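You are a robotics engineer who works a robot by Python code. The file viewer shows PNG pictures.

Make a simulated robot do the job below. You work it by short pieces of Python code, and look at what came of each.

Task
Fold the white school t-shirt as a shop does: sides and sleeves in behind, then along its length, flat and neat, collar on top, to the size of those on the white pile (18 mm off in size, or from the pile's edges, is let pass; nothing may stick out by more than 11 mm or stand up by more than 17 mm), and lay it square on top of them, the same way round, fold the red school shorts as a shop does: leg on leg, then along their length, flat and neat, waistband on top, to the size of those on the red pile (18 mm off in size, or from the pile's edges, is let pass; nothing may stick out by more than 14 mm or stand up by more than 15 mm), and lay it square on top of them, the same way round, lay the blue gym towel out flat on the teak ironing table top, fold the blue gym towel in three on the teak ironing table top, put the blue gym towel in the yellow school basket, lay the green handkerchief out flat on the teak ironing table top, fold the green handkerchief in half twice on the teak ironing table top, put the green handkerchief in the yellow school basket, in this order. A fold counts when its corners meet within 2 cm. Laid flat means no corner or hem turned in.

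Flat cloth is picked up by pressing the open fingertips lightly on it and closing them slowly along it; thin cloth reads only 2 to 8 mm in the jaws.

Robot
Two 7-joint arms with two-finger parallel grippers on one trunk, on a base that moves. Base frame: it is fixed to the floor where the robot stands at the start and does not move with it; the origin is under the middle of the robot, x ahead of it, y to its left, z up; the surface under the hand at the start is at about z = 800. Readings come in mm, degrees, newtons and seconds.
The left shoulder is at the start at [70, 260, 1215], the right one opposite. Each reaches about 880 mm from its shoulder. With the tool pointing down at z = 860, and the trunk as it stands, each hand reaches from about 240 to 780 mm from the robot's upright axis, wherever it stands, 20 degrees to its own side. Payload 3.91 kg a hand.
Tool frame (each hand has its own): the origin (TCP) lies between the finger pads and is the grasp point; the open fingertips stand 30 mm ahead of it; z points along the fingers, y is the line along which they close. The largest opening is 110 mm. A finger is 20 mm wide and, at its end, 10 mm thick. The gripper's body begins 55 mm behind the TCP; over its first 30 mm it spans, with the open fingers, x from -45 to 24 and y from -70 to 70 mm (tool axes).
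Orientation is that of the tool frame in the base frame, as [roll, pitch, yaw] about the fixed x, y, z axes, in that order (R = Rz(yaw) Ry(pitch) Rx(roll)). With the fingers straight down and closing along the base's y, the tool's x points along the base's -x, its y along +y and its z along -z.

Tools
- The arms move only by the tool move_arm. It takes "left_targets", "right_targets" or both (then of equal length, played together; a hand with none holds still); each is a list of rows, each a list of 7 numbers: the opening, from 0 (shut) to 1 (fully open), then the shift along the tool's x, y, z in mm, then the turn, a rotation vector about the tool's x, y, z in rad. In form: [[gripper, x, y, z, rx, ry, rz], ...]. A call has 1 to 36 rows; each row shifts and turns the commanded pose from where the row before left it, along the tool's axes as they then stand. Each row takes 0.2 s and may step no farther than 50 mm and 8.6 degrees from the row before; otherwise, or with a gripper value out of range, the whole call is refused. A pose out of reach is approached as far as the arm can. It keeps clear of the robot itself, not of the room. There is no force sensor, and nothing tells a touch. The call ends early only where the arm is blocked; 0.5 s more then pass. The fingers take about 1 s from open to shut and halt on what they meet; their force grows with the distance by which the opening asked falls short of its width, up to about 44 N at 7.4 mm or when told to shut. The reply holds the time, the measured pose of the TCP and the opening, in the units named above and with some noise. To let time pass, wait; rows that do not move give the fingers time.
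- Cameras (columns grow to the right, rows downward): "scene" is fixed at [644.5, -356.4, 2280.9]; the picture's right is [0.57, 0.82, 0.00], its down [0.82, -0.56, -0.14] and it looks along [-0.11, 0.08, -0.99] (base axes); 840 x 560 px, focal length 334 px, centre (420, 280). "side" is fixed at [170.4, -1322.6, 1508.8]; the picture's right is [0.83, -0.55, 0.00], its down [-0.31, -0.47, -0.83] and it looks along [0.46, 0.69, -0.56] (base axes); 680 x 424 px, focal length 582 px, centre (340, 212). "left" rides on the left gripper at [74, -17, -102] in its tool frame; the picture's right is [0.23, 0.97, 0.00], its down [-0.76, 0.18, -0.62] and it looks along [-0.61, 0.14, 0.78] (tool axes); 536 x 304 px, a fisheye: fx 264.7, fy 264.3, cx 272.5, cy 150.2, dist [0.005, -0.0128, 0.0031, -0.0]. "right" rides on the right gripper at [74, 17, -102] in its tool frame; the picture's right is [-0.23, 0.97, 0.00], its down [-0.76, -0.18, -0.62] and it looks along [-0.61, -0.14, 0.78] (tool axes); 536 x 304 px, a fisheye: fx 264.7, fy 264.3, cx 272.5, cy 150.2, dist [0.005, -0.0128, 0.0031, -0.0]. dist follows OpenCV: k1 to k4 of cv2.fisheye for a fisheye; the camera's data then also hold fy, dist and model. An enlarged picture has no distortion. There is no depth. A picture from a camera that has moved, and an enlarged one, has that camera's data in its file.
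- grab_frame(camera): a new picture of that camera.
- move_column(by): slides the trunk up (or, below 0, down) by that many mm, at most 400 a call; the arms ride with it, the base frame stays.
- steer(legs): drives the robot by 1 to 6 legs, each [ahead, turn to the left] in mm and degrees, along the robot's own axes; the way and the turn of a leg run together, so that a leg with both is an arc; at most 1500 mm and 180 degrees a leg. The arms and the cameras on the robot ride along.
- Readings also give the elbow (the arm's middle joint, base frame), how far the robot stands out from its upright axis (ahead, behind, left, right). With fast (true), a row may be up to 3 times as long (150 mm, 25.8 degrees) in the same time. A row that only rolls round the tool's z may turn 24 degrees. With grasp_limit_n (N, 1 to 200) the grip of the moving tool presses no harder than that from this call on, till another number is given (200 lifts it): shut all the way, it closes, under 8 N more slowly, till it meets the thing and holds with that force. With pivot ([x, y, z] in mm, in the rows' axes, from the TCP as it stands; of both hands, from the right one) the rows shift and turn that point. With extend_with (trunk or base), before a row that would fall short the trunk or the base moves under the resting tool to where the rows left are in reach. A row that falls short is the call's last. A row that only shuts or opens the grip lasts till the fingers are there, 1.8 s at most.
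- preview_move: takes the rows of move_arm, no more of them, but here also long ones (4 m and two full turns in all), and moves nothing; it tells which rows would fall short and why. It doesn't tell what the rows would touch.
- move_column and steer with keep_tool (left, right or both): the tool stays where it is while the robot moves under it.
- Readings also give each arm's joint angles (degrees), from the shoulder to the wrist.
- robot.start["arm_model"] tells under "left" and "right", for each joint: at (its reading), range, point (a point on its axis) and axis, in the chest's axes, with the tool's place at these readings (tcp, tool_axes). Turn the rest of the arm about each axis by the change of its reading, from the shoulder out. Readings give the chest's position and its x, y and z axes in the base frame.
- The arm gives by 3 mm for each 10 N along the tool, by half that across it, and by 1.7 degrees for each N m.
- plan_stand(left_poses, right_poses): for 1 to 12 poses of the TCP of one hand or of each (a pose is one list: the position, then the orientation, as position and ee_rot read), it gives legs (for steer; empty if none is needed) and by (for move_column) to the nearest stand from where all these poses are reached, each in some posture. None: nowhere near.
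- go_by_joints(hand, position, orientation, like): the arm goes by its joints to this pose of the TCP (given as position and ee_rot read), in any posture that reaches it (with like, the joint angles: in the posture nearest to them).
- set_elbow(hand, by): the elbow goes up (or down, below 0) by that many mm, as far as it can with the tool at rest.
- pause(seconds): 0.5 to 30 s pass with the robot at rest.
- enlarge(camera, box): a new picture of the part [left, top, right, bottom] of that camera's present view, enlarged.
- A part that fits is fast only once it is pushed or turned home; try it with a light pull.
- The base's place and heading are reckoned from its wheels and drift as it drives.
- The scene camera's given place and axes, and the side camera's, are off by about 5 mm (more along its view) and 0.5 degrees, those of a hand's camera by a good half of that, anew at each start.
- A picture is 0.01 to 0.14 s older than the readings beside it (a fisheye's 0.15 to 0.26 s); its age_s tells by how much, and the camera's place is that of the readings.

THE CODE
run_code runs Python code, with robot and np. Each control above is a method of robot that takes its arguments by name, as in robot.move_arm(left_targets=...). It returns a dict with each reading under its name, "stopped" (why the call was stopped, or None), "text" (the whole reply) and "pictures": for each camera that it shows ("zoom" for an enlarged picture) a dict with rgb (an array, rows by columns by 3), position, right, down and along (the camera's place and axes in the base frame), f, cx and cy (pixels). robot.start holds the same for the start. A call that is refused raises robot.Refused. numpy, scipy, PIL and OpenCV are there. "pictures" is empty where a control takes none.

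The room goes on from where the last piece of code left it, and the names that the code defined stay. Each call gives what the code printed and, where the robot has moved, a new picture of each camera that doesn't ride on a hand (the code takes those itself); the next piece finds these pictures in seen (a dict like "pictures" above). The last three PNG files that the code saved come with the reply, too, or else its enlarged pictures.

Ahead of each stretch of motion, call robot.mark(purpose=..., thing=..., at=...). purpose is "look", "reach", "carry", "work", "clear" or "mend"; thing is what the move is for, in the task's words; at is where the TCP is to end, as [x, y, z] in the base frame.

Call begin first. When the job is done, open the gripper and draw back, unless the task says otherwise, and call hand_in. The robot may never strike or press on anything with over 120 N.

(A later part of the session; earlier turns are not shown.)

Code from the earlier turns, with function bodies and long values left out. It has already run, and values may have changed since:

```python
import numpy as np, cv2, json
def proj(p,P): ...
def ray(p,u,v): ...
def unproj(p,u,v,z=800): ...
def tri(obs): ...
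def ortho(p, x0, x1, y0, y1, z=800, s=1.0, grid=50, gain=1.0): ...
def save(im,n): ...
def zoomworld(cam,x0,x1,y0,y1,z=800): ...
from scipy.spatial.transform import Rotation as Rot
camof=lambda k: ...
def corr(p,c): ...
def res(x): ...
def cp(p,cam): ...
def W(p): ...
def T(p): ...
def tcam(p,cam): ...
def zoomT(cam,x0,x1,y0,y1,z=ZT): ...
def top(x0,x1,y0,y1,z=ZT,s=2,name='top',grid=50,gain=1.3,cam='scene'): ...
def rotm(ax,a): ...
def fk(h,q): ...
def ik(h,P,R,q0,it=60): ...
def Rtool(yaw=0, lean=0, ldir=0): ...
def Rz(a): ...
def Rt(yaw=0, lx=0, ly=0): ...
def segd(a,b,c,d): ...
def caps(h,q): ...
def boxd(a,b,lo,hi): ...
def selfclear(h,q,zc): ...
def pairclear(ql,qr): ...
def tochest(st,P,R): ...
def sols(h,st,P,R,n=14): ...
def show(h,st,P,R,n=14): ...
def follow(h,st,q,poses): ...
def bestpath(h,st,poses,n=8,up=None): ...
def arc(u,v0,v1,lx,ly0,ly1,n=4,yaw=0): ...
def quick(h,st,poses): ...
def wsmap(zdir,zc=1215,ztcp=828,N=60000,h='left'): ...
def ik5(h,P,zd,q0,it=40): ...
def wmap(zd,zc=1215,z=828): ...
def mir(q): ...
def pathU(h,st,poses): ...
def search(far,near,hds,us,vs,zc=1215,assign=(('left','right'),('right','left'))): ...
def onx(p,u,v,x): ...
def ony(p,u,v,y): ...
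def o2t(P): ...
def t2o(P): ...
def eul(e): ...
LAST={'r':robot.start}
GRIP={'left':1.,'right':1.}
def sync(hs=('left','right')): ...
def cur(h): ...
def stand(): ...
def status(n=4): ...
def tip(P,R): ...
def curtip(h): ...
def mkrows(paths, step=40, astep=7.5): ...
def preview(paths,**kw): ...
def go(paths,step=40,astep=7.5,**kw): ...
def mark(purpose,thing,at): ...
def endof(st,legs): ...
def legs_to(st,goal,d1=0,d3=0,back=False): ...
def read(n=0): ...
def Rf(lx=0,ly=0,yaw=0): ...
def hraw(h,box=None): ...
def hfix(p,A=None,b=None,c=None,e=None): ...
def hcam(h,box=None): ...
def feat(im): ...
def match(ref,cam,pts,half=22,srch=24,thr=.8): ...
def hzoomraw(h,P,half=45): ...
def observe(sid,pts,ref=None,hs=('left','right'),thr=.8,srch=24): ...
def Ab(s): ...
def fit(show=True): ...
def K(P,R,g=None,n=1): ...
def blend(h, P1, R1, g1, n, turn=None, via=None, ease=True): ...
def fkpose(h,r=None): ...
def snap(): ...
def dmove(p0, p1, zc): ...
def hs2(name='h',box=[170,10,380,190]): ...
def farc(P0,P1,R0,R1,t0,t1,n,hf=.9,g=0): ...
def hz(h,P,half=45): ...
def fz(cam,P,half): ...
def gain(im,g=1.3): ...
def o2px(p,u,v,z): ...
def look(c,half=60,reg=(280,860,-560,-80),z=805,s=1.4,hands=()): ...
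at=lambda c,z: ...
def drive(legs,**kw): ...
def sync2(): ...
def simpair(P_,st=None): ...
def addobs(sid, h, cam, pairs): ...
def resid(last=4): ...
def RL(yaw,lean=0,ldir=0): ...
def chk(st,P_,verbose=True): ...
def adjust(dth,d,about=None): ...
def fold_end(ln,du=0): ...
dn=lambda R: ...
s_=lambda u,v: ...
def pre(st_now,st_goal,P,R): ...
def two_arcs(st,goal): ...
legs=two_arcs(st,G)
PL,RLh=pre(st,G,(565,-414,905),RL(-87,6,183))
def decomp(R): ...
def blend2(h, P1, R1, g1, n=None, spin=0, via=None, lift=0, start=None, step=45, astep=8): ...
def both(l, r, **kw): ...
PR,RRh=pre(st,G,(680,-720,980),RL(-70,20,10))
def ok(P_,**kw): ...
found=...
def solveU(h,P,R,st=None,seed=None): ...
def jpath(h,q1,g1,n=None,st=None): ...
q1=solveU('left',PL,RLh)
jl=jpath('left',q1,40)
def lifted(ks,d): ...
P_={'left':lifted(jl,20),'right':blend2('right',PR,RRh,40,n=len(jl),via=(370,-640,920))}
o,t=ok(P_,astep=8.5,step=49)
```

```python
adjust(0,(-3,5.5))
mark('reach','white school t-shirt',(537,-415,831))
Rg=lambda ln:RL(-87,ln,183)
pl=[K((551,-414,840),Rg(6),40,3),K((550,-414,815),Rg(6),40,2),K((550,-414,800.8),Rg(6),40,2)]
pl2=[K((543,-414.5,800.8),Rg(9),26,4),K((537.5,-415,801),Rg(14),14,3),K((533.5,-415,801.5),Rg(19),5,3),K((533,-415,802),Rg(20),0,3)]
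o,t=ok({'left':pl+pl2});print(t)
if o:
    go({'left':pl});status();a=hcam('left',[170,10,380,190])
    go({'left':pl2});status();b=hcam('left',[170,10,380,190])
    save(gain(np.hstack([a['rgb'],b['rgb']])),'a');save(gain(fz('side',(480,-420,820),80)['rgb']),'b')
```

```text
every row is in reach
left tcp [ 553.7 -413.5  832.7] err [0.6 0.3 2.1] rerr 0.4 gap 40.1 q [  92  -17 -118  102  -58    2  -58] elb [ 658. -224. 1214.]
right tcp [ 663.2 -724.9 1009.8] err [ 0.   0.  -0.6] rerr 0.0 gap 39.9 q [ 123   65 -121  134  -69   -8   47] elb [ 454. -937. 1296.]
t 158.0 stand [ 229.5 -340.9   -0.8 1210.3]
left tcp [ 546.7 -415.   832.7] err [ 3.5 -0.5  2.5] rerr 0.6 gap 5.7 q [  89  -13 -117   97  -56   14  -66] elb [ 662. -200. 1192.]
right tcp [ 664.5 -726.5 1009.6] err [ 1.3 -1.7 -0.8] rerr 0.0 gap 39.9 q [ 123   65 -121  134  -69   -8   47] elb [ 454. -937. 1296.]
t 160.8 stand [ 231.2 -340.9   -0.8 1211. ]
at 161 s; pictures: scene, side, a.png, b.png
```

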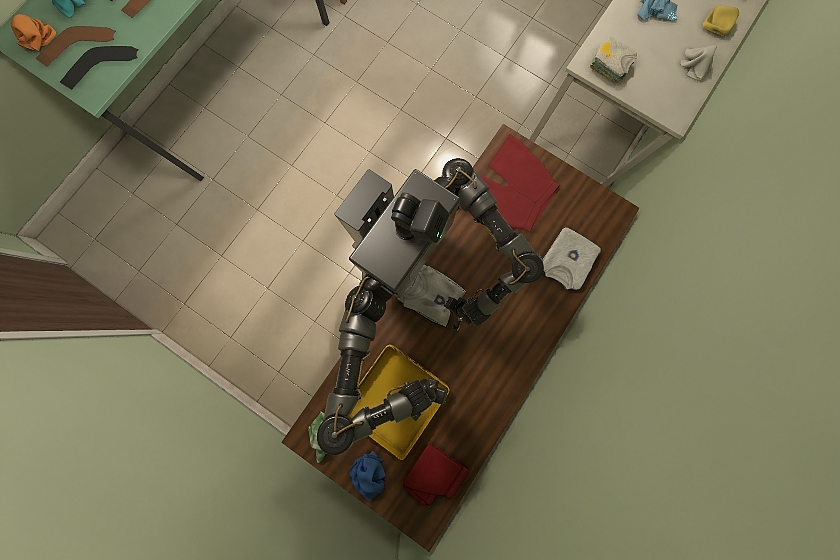

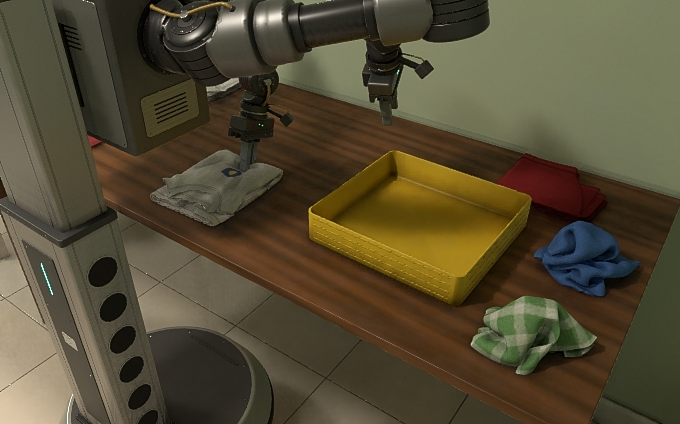

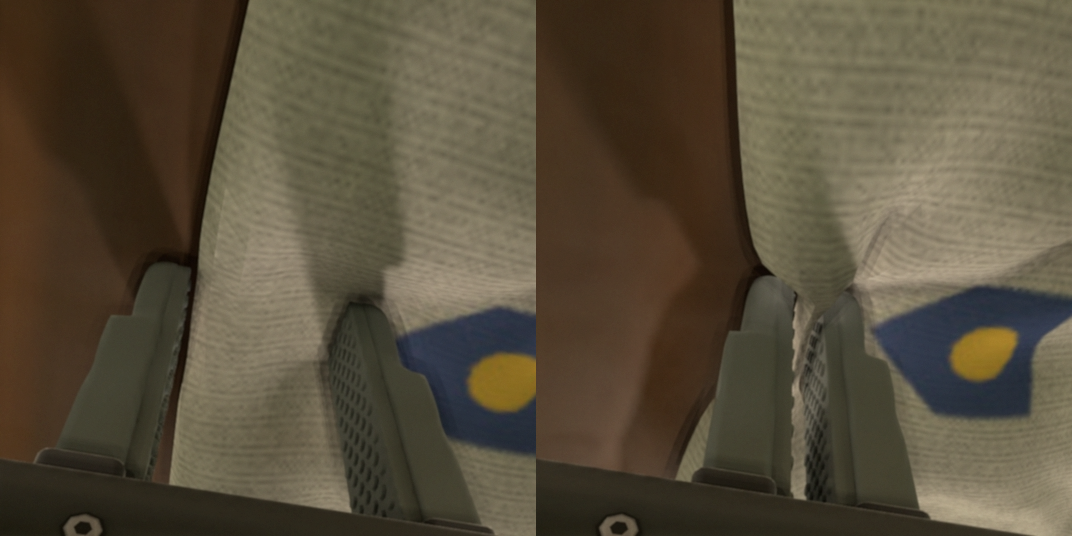

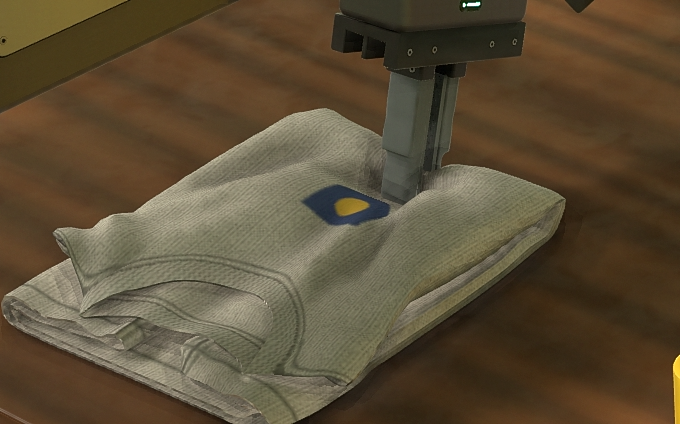

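```python
def Rtow(hd,ln): return RL(hd-90,ln,hd+180)
mark('carry','white school t-shirt',(870,-200,920))
pl=[K((548,-414,826),Rtow(3,24),0,2),K((590,-411,852),Rtow(5,30),0,2),K((670,-398,866),Rtow(14,32),0,3),K((750,-365,870),Rtow(27,32),0,3),K((820,-305,872),Rtow(44,30),0,3),K((868,-228,876),Rtow(62,28),0,3)]
o,t=ok({'left':pl});print(t)
if o:
    go({'left':pl});status()
    look((780,-320,830),90,reg=(560,1020,-520,220),s=1.5,z=822,hands=['left'])
```

```text
every row is in reach
left tcp [ 873.8 -216.9  900.4] err [-0.8 -1.4 -2.1] rerr 0.2 gap 5.4 q [  92    8 -122   44  -59   50  -71] elb [ 684.  -60. 1204.]
right tcp [ 663.5 -726.1 1007.7] err [ 0.3 -1.3 -2.7] rerr 0.0 gap 39.9 q [ 123   65 -121  134  -69   -8   47] elb [ 454. -937. 1296.]
t 164.6 stand [ 231.  -343.4   -0.8 1212.7]
at 165 s; pictures: scene, side, b.png, c.png, a.png
```

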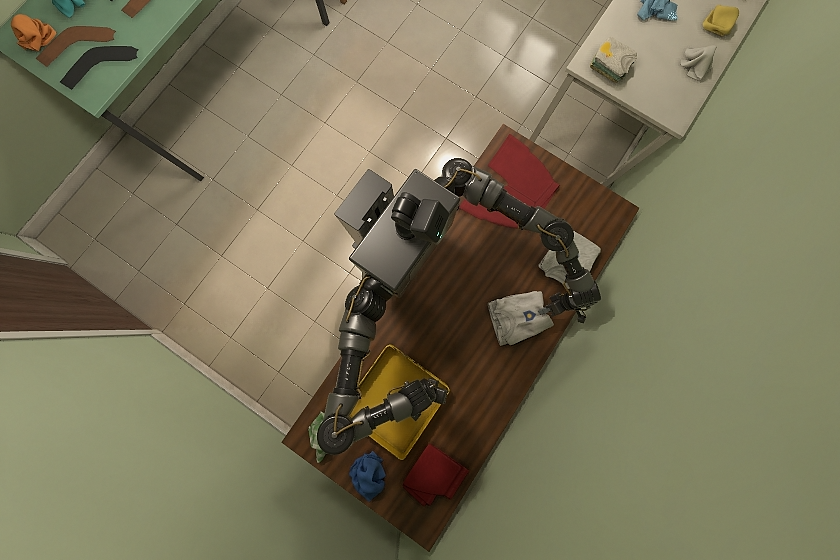

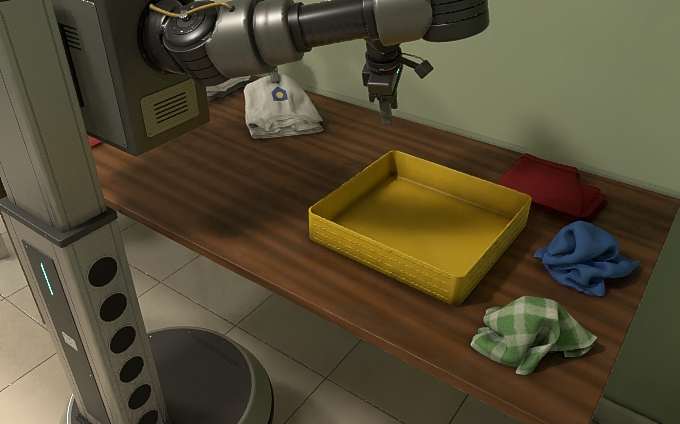

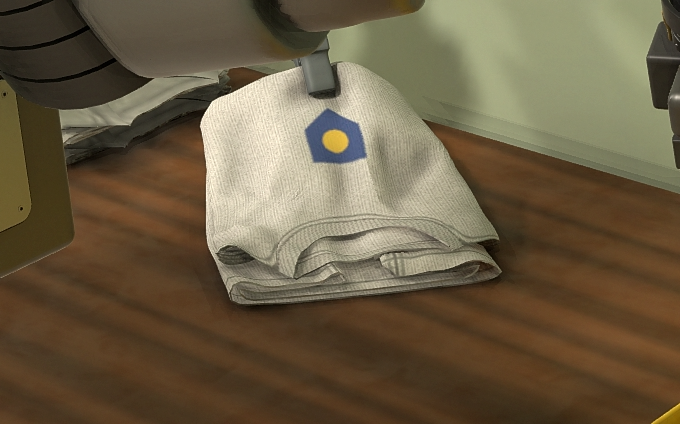

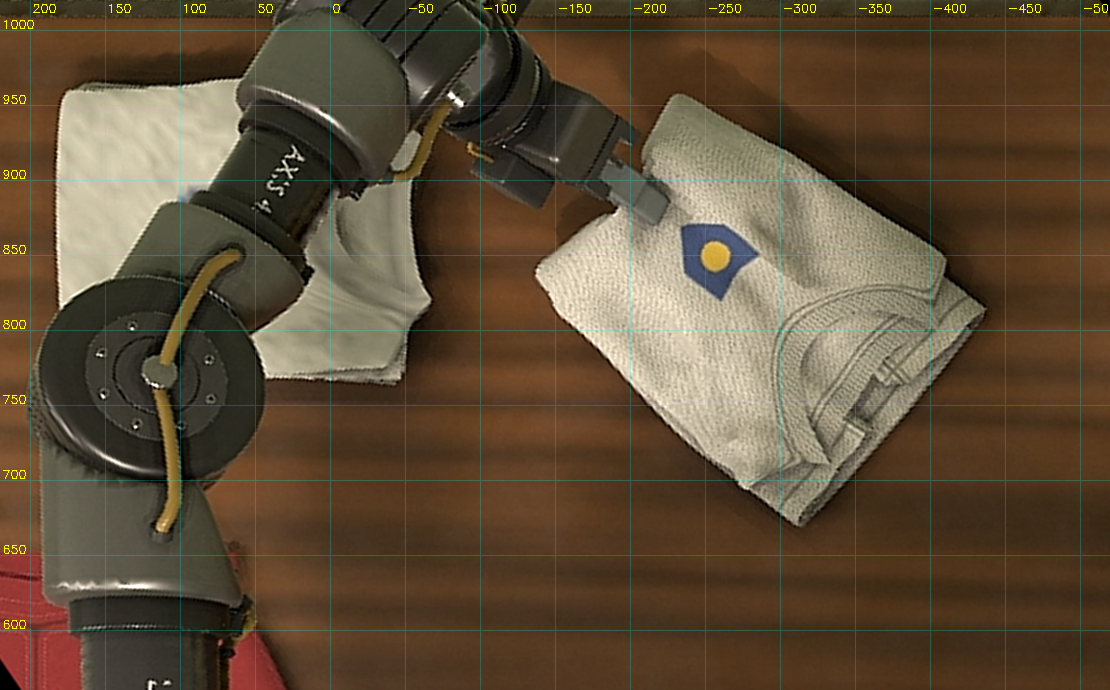

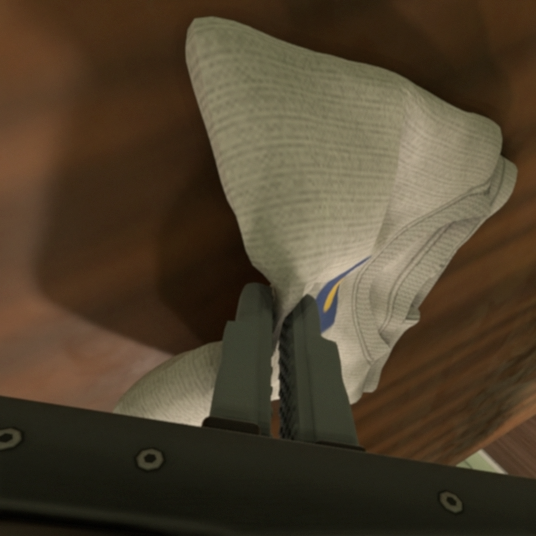

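```python
mark('carry','white school t-shirt',(900,0,960))
pl=[K((892,-170,905),Rtow(80,26),0,3),K((902,-100,926),Rtow(94,24),0,3),K((900,-20,934),Rtow(98,24),0,4)]
o,t=ok({'left':pl});print(t)
if o:
    go({'left':pl});status()
    look((860,-80,850),70,reg=(660,1020,-360,220),s=2,z=822,hands=['left'])
```

```text
every row is in reach
left tcp [899.8  -9.2 960.2] err [ 1.5 -1.3 -1.2] rerr 0.1 gap 5.4 q [  96   34 -110   54  -66   34  -56] elb [ 639.  100. 1239.]
right tcp [ 664.  -726.5 1009.8] err [ 0.8 -1.7 -0.6] rerr 0.0 gap 39.9 q [ 123   65 -121  134  -69   -8   47] elb [ 454. -937. 1296.]
t 167.5 stand [ 231.1 -340.6   -0.8 1211.9]
at 169 s; pictures: scene, side, b.png, c.png, a.png
```

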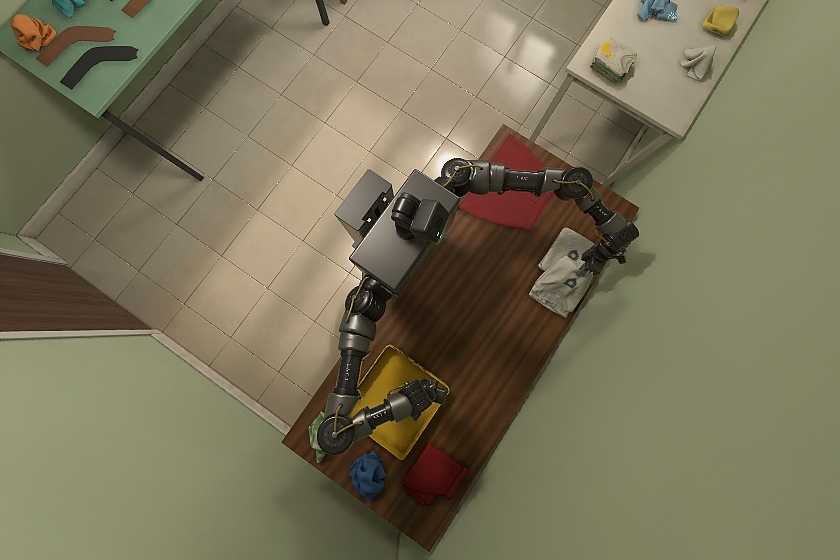

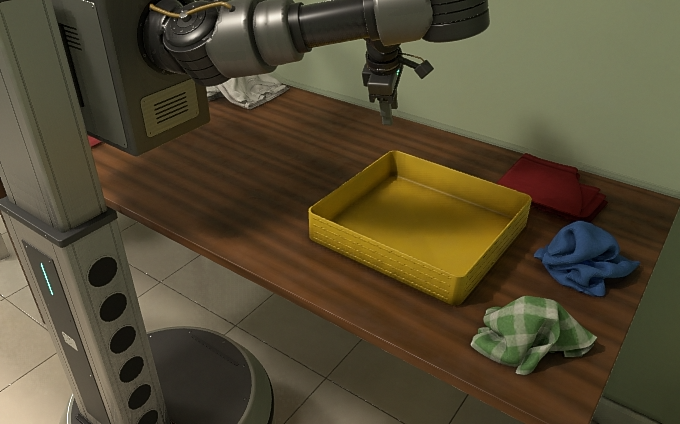

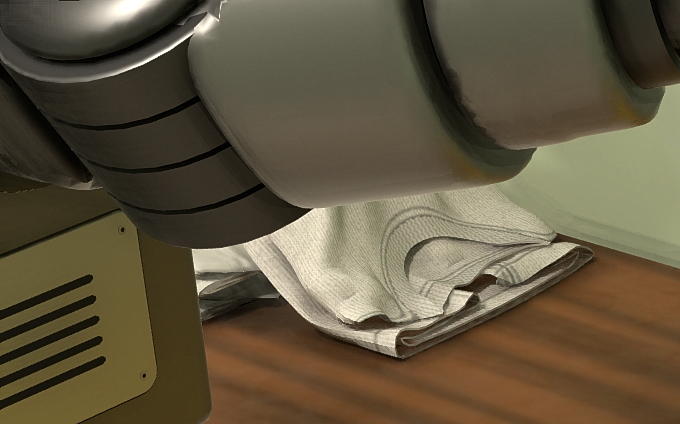

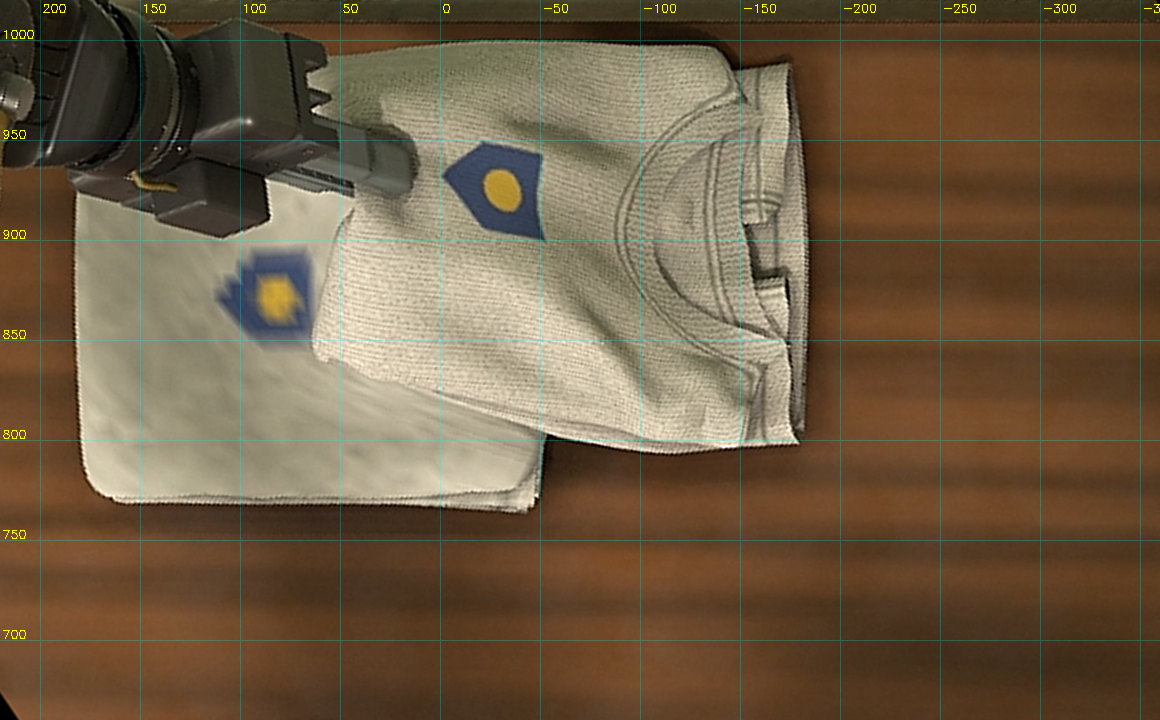

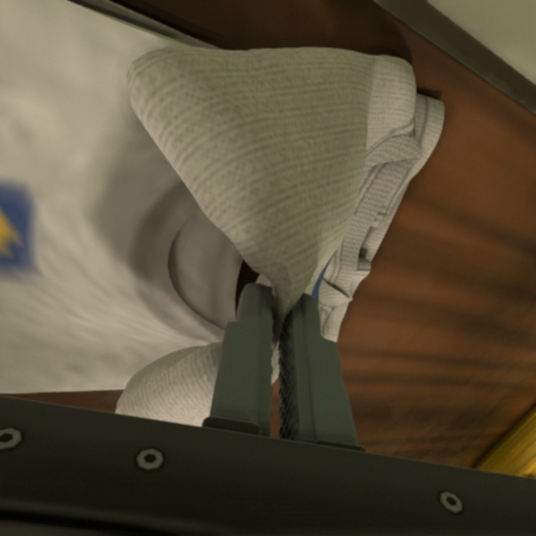

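```python
mark('carry','white school t-shirt',(858,75,975))
pl=[K((872,12,948),Rtow(89,22),0,3),K((858,66,948),Rtow(87,22),0,4)]
o,t=ok({'left':pl});print(t)
if o:
    go({'left':pl});status()
    look((860,-20,850),70,reg=(700,1020,-220,220),s=2.4,z=840,hands=['left'])
```

```text
every row is in reach
left tcp [858.1  78.3 974.4] err [-0.5  1.  -1.4] rerr 0.3 gap 5.4 q [ 102   38 -122   51  -71   44  -76] elb [ 616.  129. 1260.]
right tcp [ 664.1 -726.5 1009.8] err [ 0.9 -1.6 -0.6] rerr 0.0 gap 39.9 q [ 123   65 -121  134  -69   -8   47] elb [ 454. -937. 1296.]
t 170.7 stand [ 231.3 -340.6   -0.8 1211.9]
at 172 s; pictures: scene, side, b.png, c.png, a.png
```

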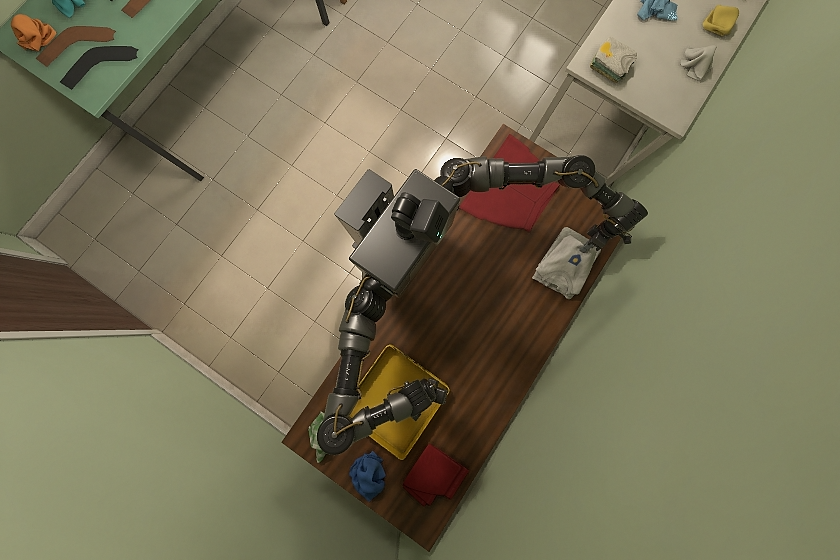

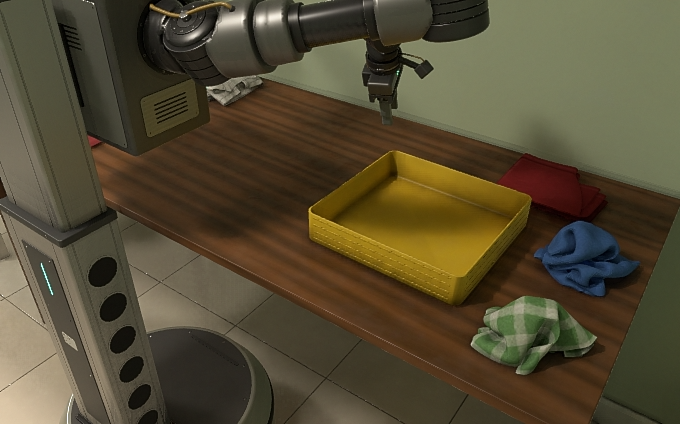

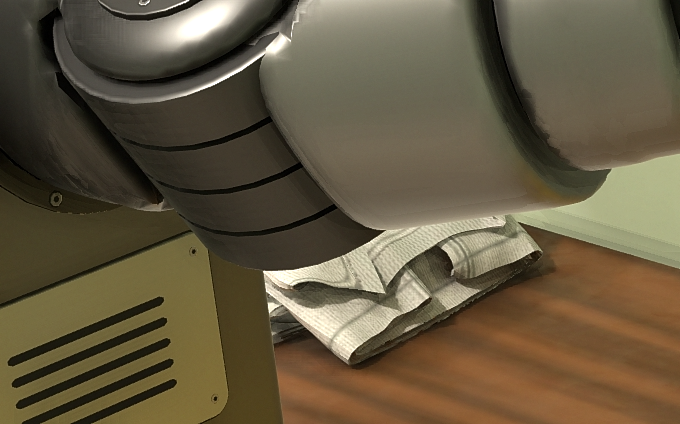

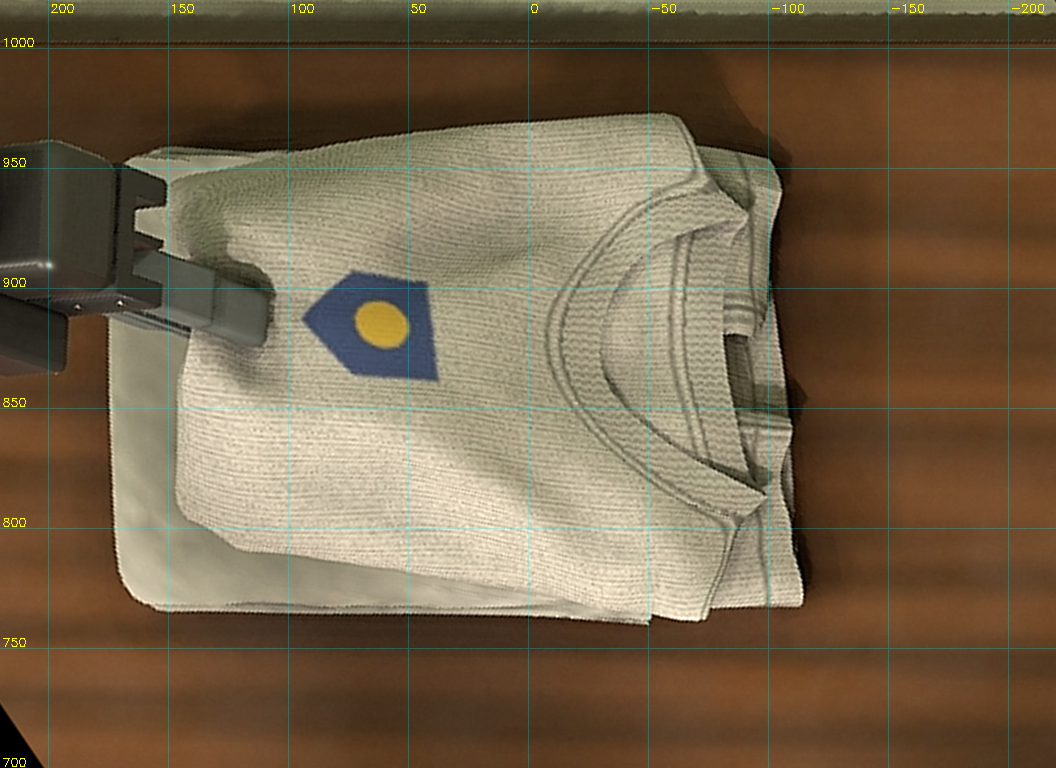

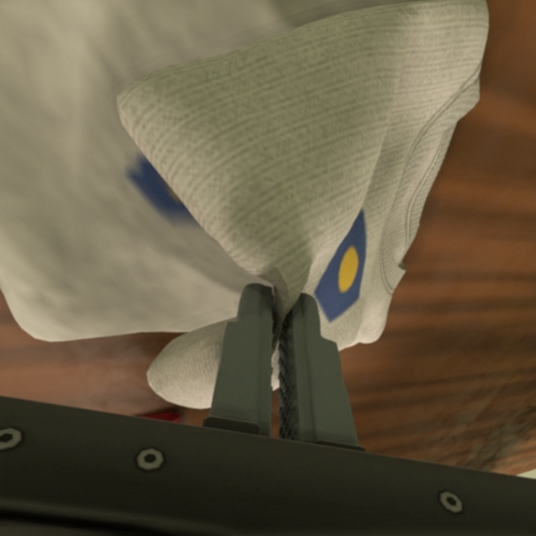

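```python
mark('carry','white school t-shirt',(864,150,880))
pl=[K((861,100,925),Rtow(89,22),0,3),K((863,122,890),Rtow(90,24),0,3),K((864,133,856),Rtow(90,25),0,3)]
o,t=ok({'left':pl});print(t)
if o:
    go({'left':pl});status()
    look((860,50,850),70,reg=(720,1020,-140,240),s=2.8,z=850,hands=['left'])
```

```text
every row is in reach
left tcp [863.5 144.8 881.5] err [-0.5 -0.9 -1.7] rerr 0.1 gap 5.4 q [  88   33 -138   27  -53   66  -77] elb [ 635.  101. 1176.]
right tcp [ 663.9 -726.6 1009.8] err [ 0.7 -1.8 -0.6] rerr 0.0 gap 39.9 q [ 123   65 -121  134  -69   -8   47] elb [ 454. -937. 1296.]
t 173.9 stand [ 231.1 -340.8   -0.8 1211.9]
at 174 s; pictures: scene, side, b.png, c.png, a.png
```

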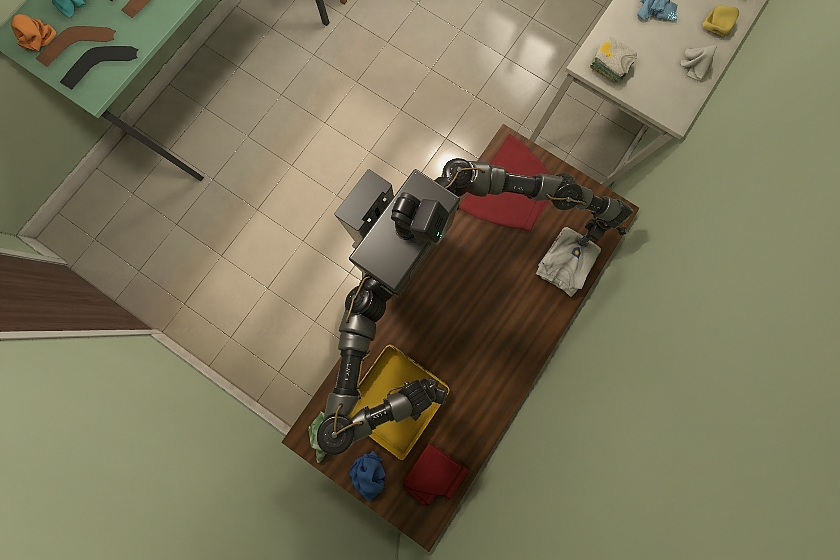

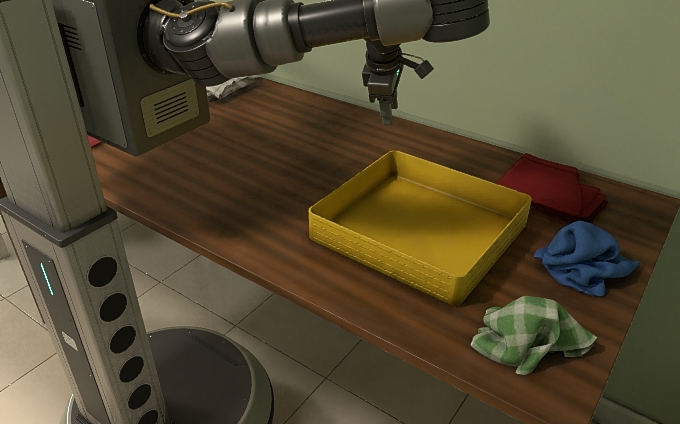

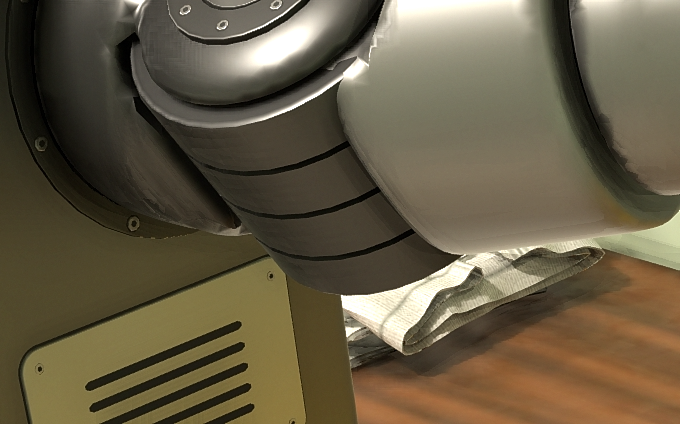

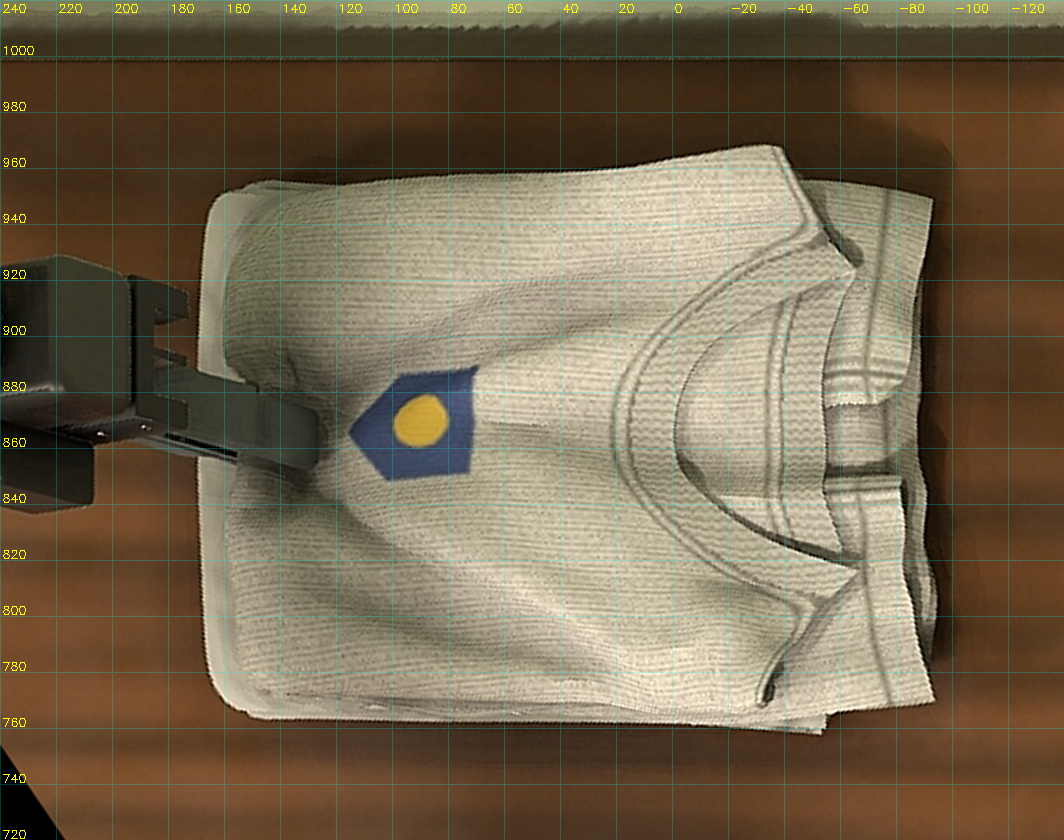

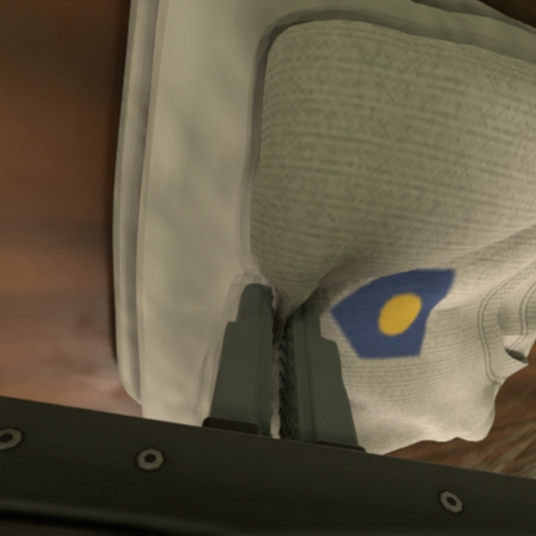

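```python
mark('carry','white school t-shirt',(865,172,877))
pl=[K((865,150,854),Rtow(90,19),0,2),K((865,165,848),Rtow(90,13),0,2)]
pl2=[K((865,181,848),Rtow(90,8),38,5),K((865,181,850),Rtow(90,8),40,1),K((865,172,895),Rtow(90,6),40,3),K((865,90,915),Rtow(90,2),36,3)]
o,t=ok({'left':pl+pl2});print(t)
if o:
    go({'left':pl});mark('clear','white school t-shirt',(865,90,945));go({'left':pl2});status()
    look((860,50,850),70,reg=(720,1020,-140,240),s=2.8,z=850,hands=['left'])
```

```text
every row is in reach
left tcp [865.6  90.7 945.6] err [ 0.6 -0.4  0.6] rerr 0.2 gap 35.8 q [ 101   35 -121   56  -73   22  -67] elb [ 630.  109. 1255.]
right tcp [ 664.  -726.5 1009.2] err [ 0.8 -1.6 -1.2] rerr 0.0 gap 39.9 q [ 123   65 -121  134  -69   -8   47] elb [ 454. -937. 1296.]
t 178.5 stand [ 231.3 -342.5   -0.8 1211.7]
at 179 s; pictures: scene, side, b.png, c.png, a.png
```

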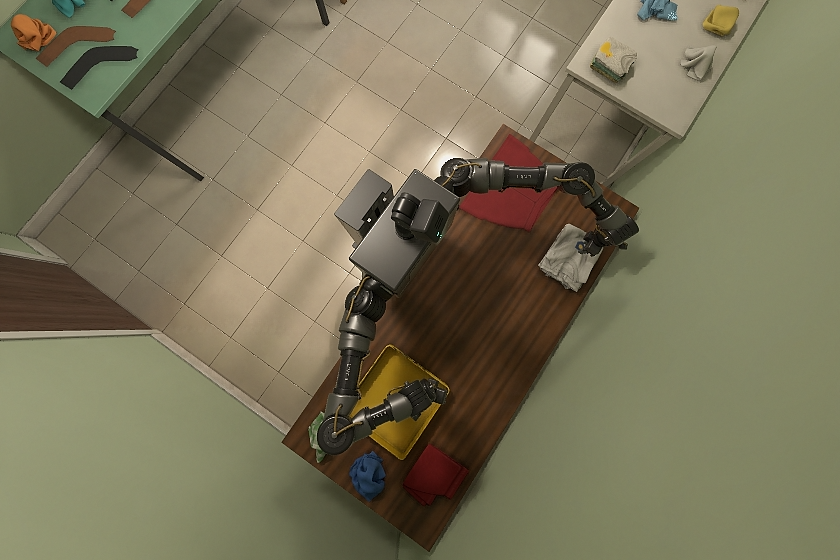

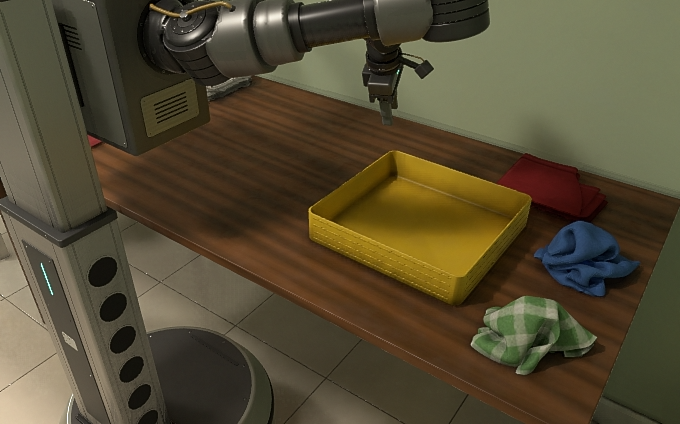

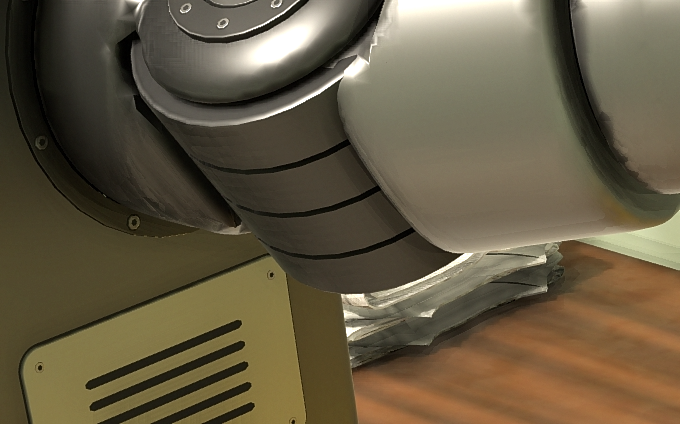

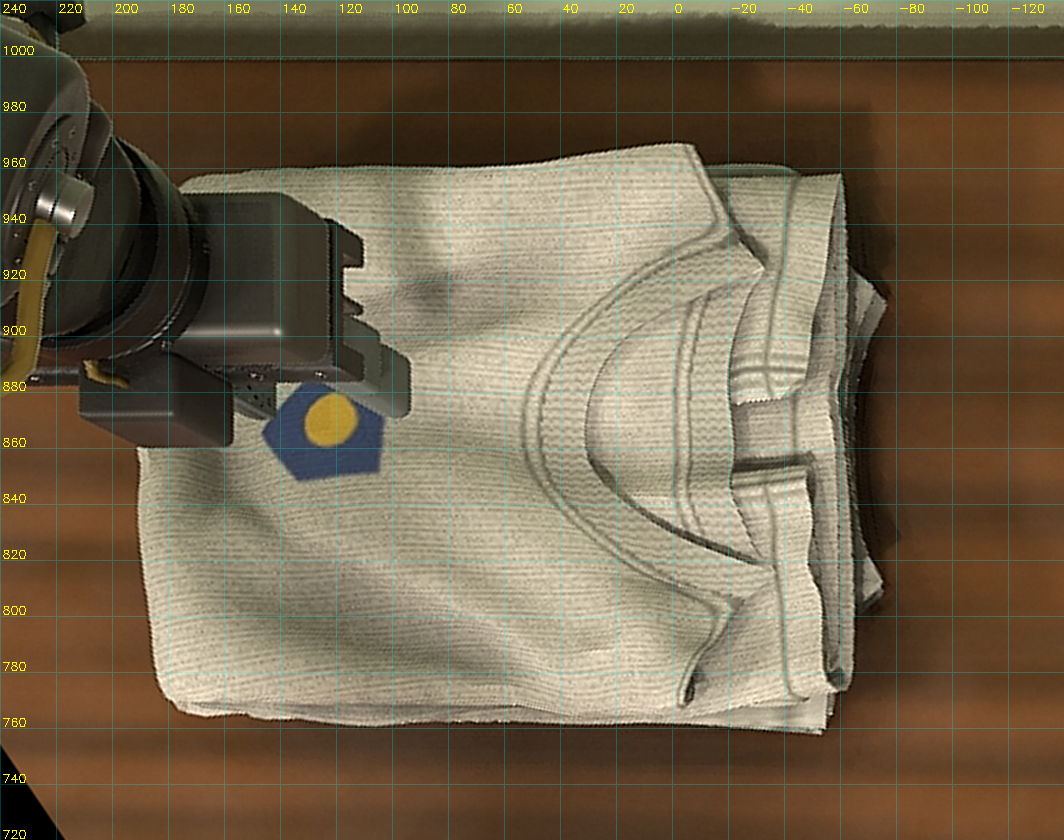

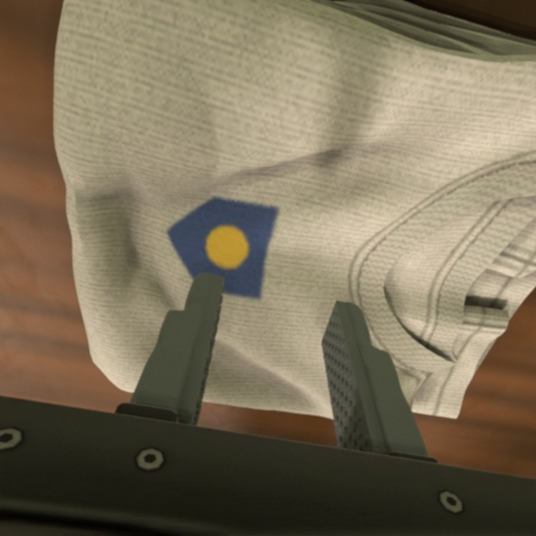

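```python
def bandpass(im,s1=1.2,s2=7):
    g=np.log(cv2.cvtColor(im,cv2.COLOR_RGB2GRAY).astype(np.float32)+10)
    return cv2.GaussianBlur(g,(0,0),s1)-cv2.GaussianBlur(g,(0,0),s2)
def sweep(cams,reg,z0,z1,s=1.5,win=9,dz=1.,s1=1.0,s2=6):
    zs=np.arange(z0,z1+.1,dz);C=[]
    for z in zs:
        ims=[ortho(p,*reg,z,s,0) for p in cams];F=[bandpass(i,s1,s2) for i in ims];ok_=[cv2.erode((i.max(2)>0).astype(np.uint8),np.ones((9,9))) for i in ims]
        G=lambda a:cv2.GaussianBlur(a,(0,0),win);c=0;n=0
        for i in range(len(F)):
            for j in range(i):
                m=(ok_[i]*ok_[j]).astype(np.float32);c=c+m*G(F[i]*F[j])/np.sqrt(G(F[i]**2)*G(F[j]**2)+1e-12);n=n+m
        C.append(c/np.maximum(n,1))
    C=np.array(C);return zs[C.argmax(0)],C.max(0)
def showh(H,Cf,reg,s,z0,z1,bg,thr=.45,stepmm=20):
    im=cv2.applyColorMap(np.clip((H-z0)/(z1-z0)*255,0,255).astype(np.uint8),cv2.COLORMAP_TURBO)[...,::-1].copy();im[Cf<thr]=0
    k=3/s;im=cv2.resize(im,None,fx=k,fy=k,interpolation=cv2.INTER_NEAREST);b=cv2.resize(bg,(im.shape[1],im.shape[0]));im=cv2.addWeighted(im,.5,b,.5,0)
    for u in np.arange(reg[0]+10,reg[1],stepmm):
        for v in np.arange(reg[2]+10,reg[3],stepmm):
            r,c=int((reg[1]-u)*s),int((reg[3]-v)*s)
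            if Cf[r,c]>=thr: cv2.putText(im,'%d'%(H[r,c]-800),(int(c*k)-8,int(r*k)+4),cv2.FONT_HERSHEY_SIMPLEX,.42,(255,255,255),1)
    return im
V1=hcam('left',[90,0,450,230]);SCN=zoomT('scene',720,1020,-140,240)
mark('reach','white school t-shirt',(865,-70,915))
pl=blend2('left',(865,-55,900),RL(0,30,90),30,lift=10);o,t=ok({'left':pl});print(t)
if o:
    go({'left':pl});status()
    V2=hcam('left',[130,0,500,260]);SCN=zoomT('scene',720,1020,-140,240);reg=(750,990,-90,210)
    H,Cf=sweep([V1,V2],reg,825,885);save(showh(H,Cf,reg,1.5,835,880,ortho(SCN,*reg,855,3,20,1.2)),'c');save(np.hstack([V1['rgb'],V2['rgb']]),'a')
```

```text
every row is in reach
left tcp [863.7 -70.3 926.6] err [-1.3 -0.3  0.6] rerr 0.1 gap 29.6 q [ 100    3 -135   60  -81   13  -37] elb [ 684.  -86. 1258.]
right tcp [ 663.8 -726.4 1009.2] err [ 0.6 -1.5 -1.2] rerr 0.0 gap 39.9 q [ 122   65 -121  134  -69   -8   46] elb [ 455. -937. 1298.]
t 180.6 stand [ 230.2 -342.5   -0.8 1215. ]
at 181 s; pictures: scene, side, c.png, a.png
```

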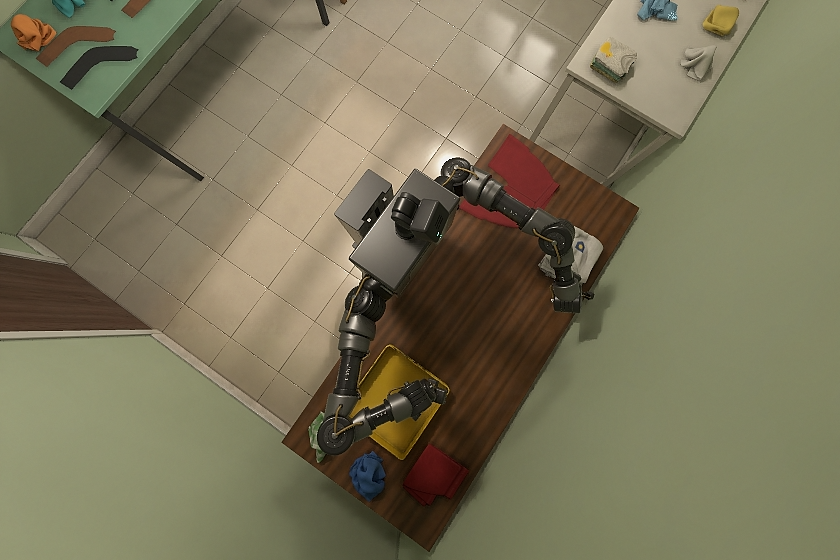

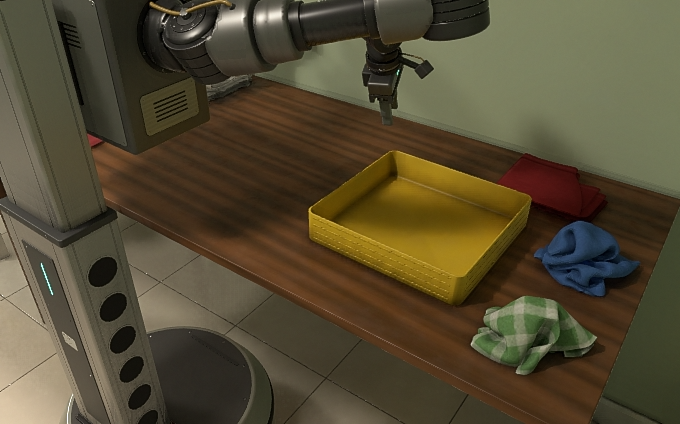

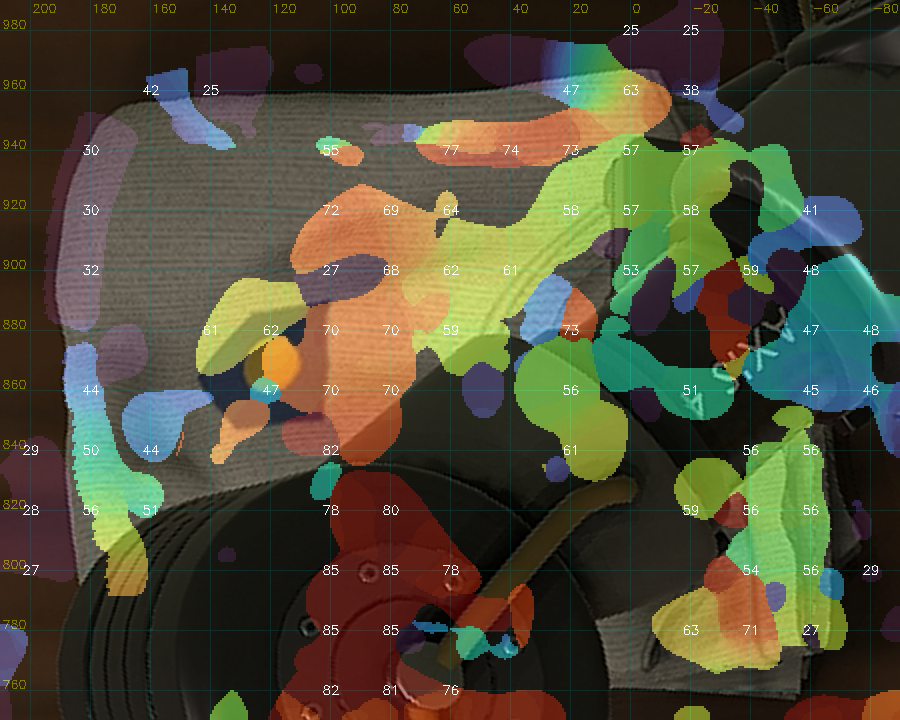

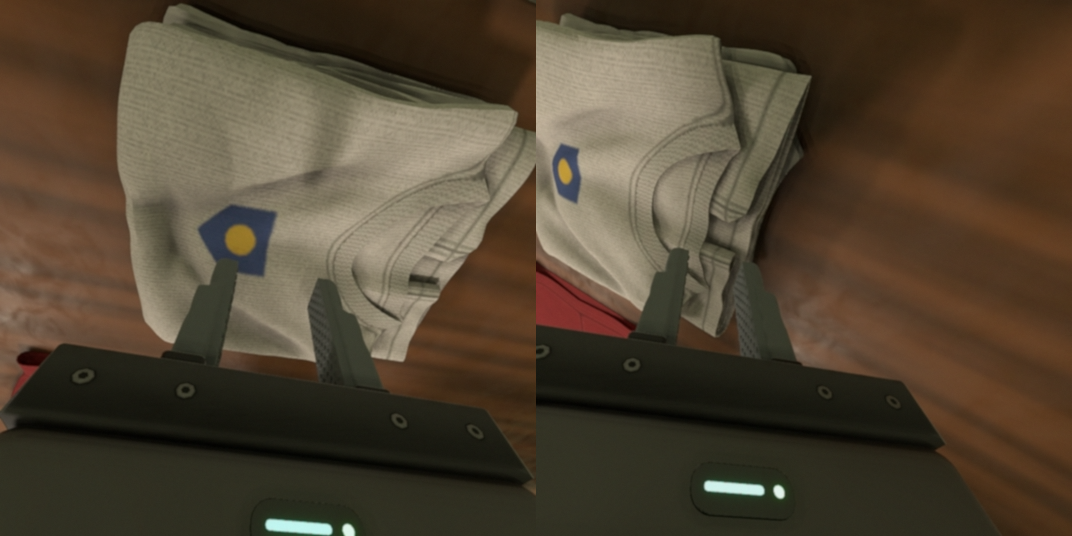

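```python
import inspect
status()
```

```text
left tcp [863.7 -70.3 926.6] err [-1.3 -0.3  0.6] rerr 0.1 gap 29.6 q [ 100    3 -135   60  -81   13  -37] elb [ 684.  -86. 1258.]
right tcp [ 663.8 -726.4 1009.2] err [ 0.6 -1.5 -1.2] rerr 0.0 gap 39.9 q [ 122   65 -121  134  -69   -8   46] elb [ 455. -937. 1298.]
t 180.6 stand [ 230.2 -342.5   -0.8 1215. ]
at 181 s; pictures: none, as the robot has not moved
```

```python
look((865,60,850),45,(720,1020,-130,250),858,3,hands=('left',))
```

```text
at 181 s; pictures: b.png, c.png, a.png
```

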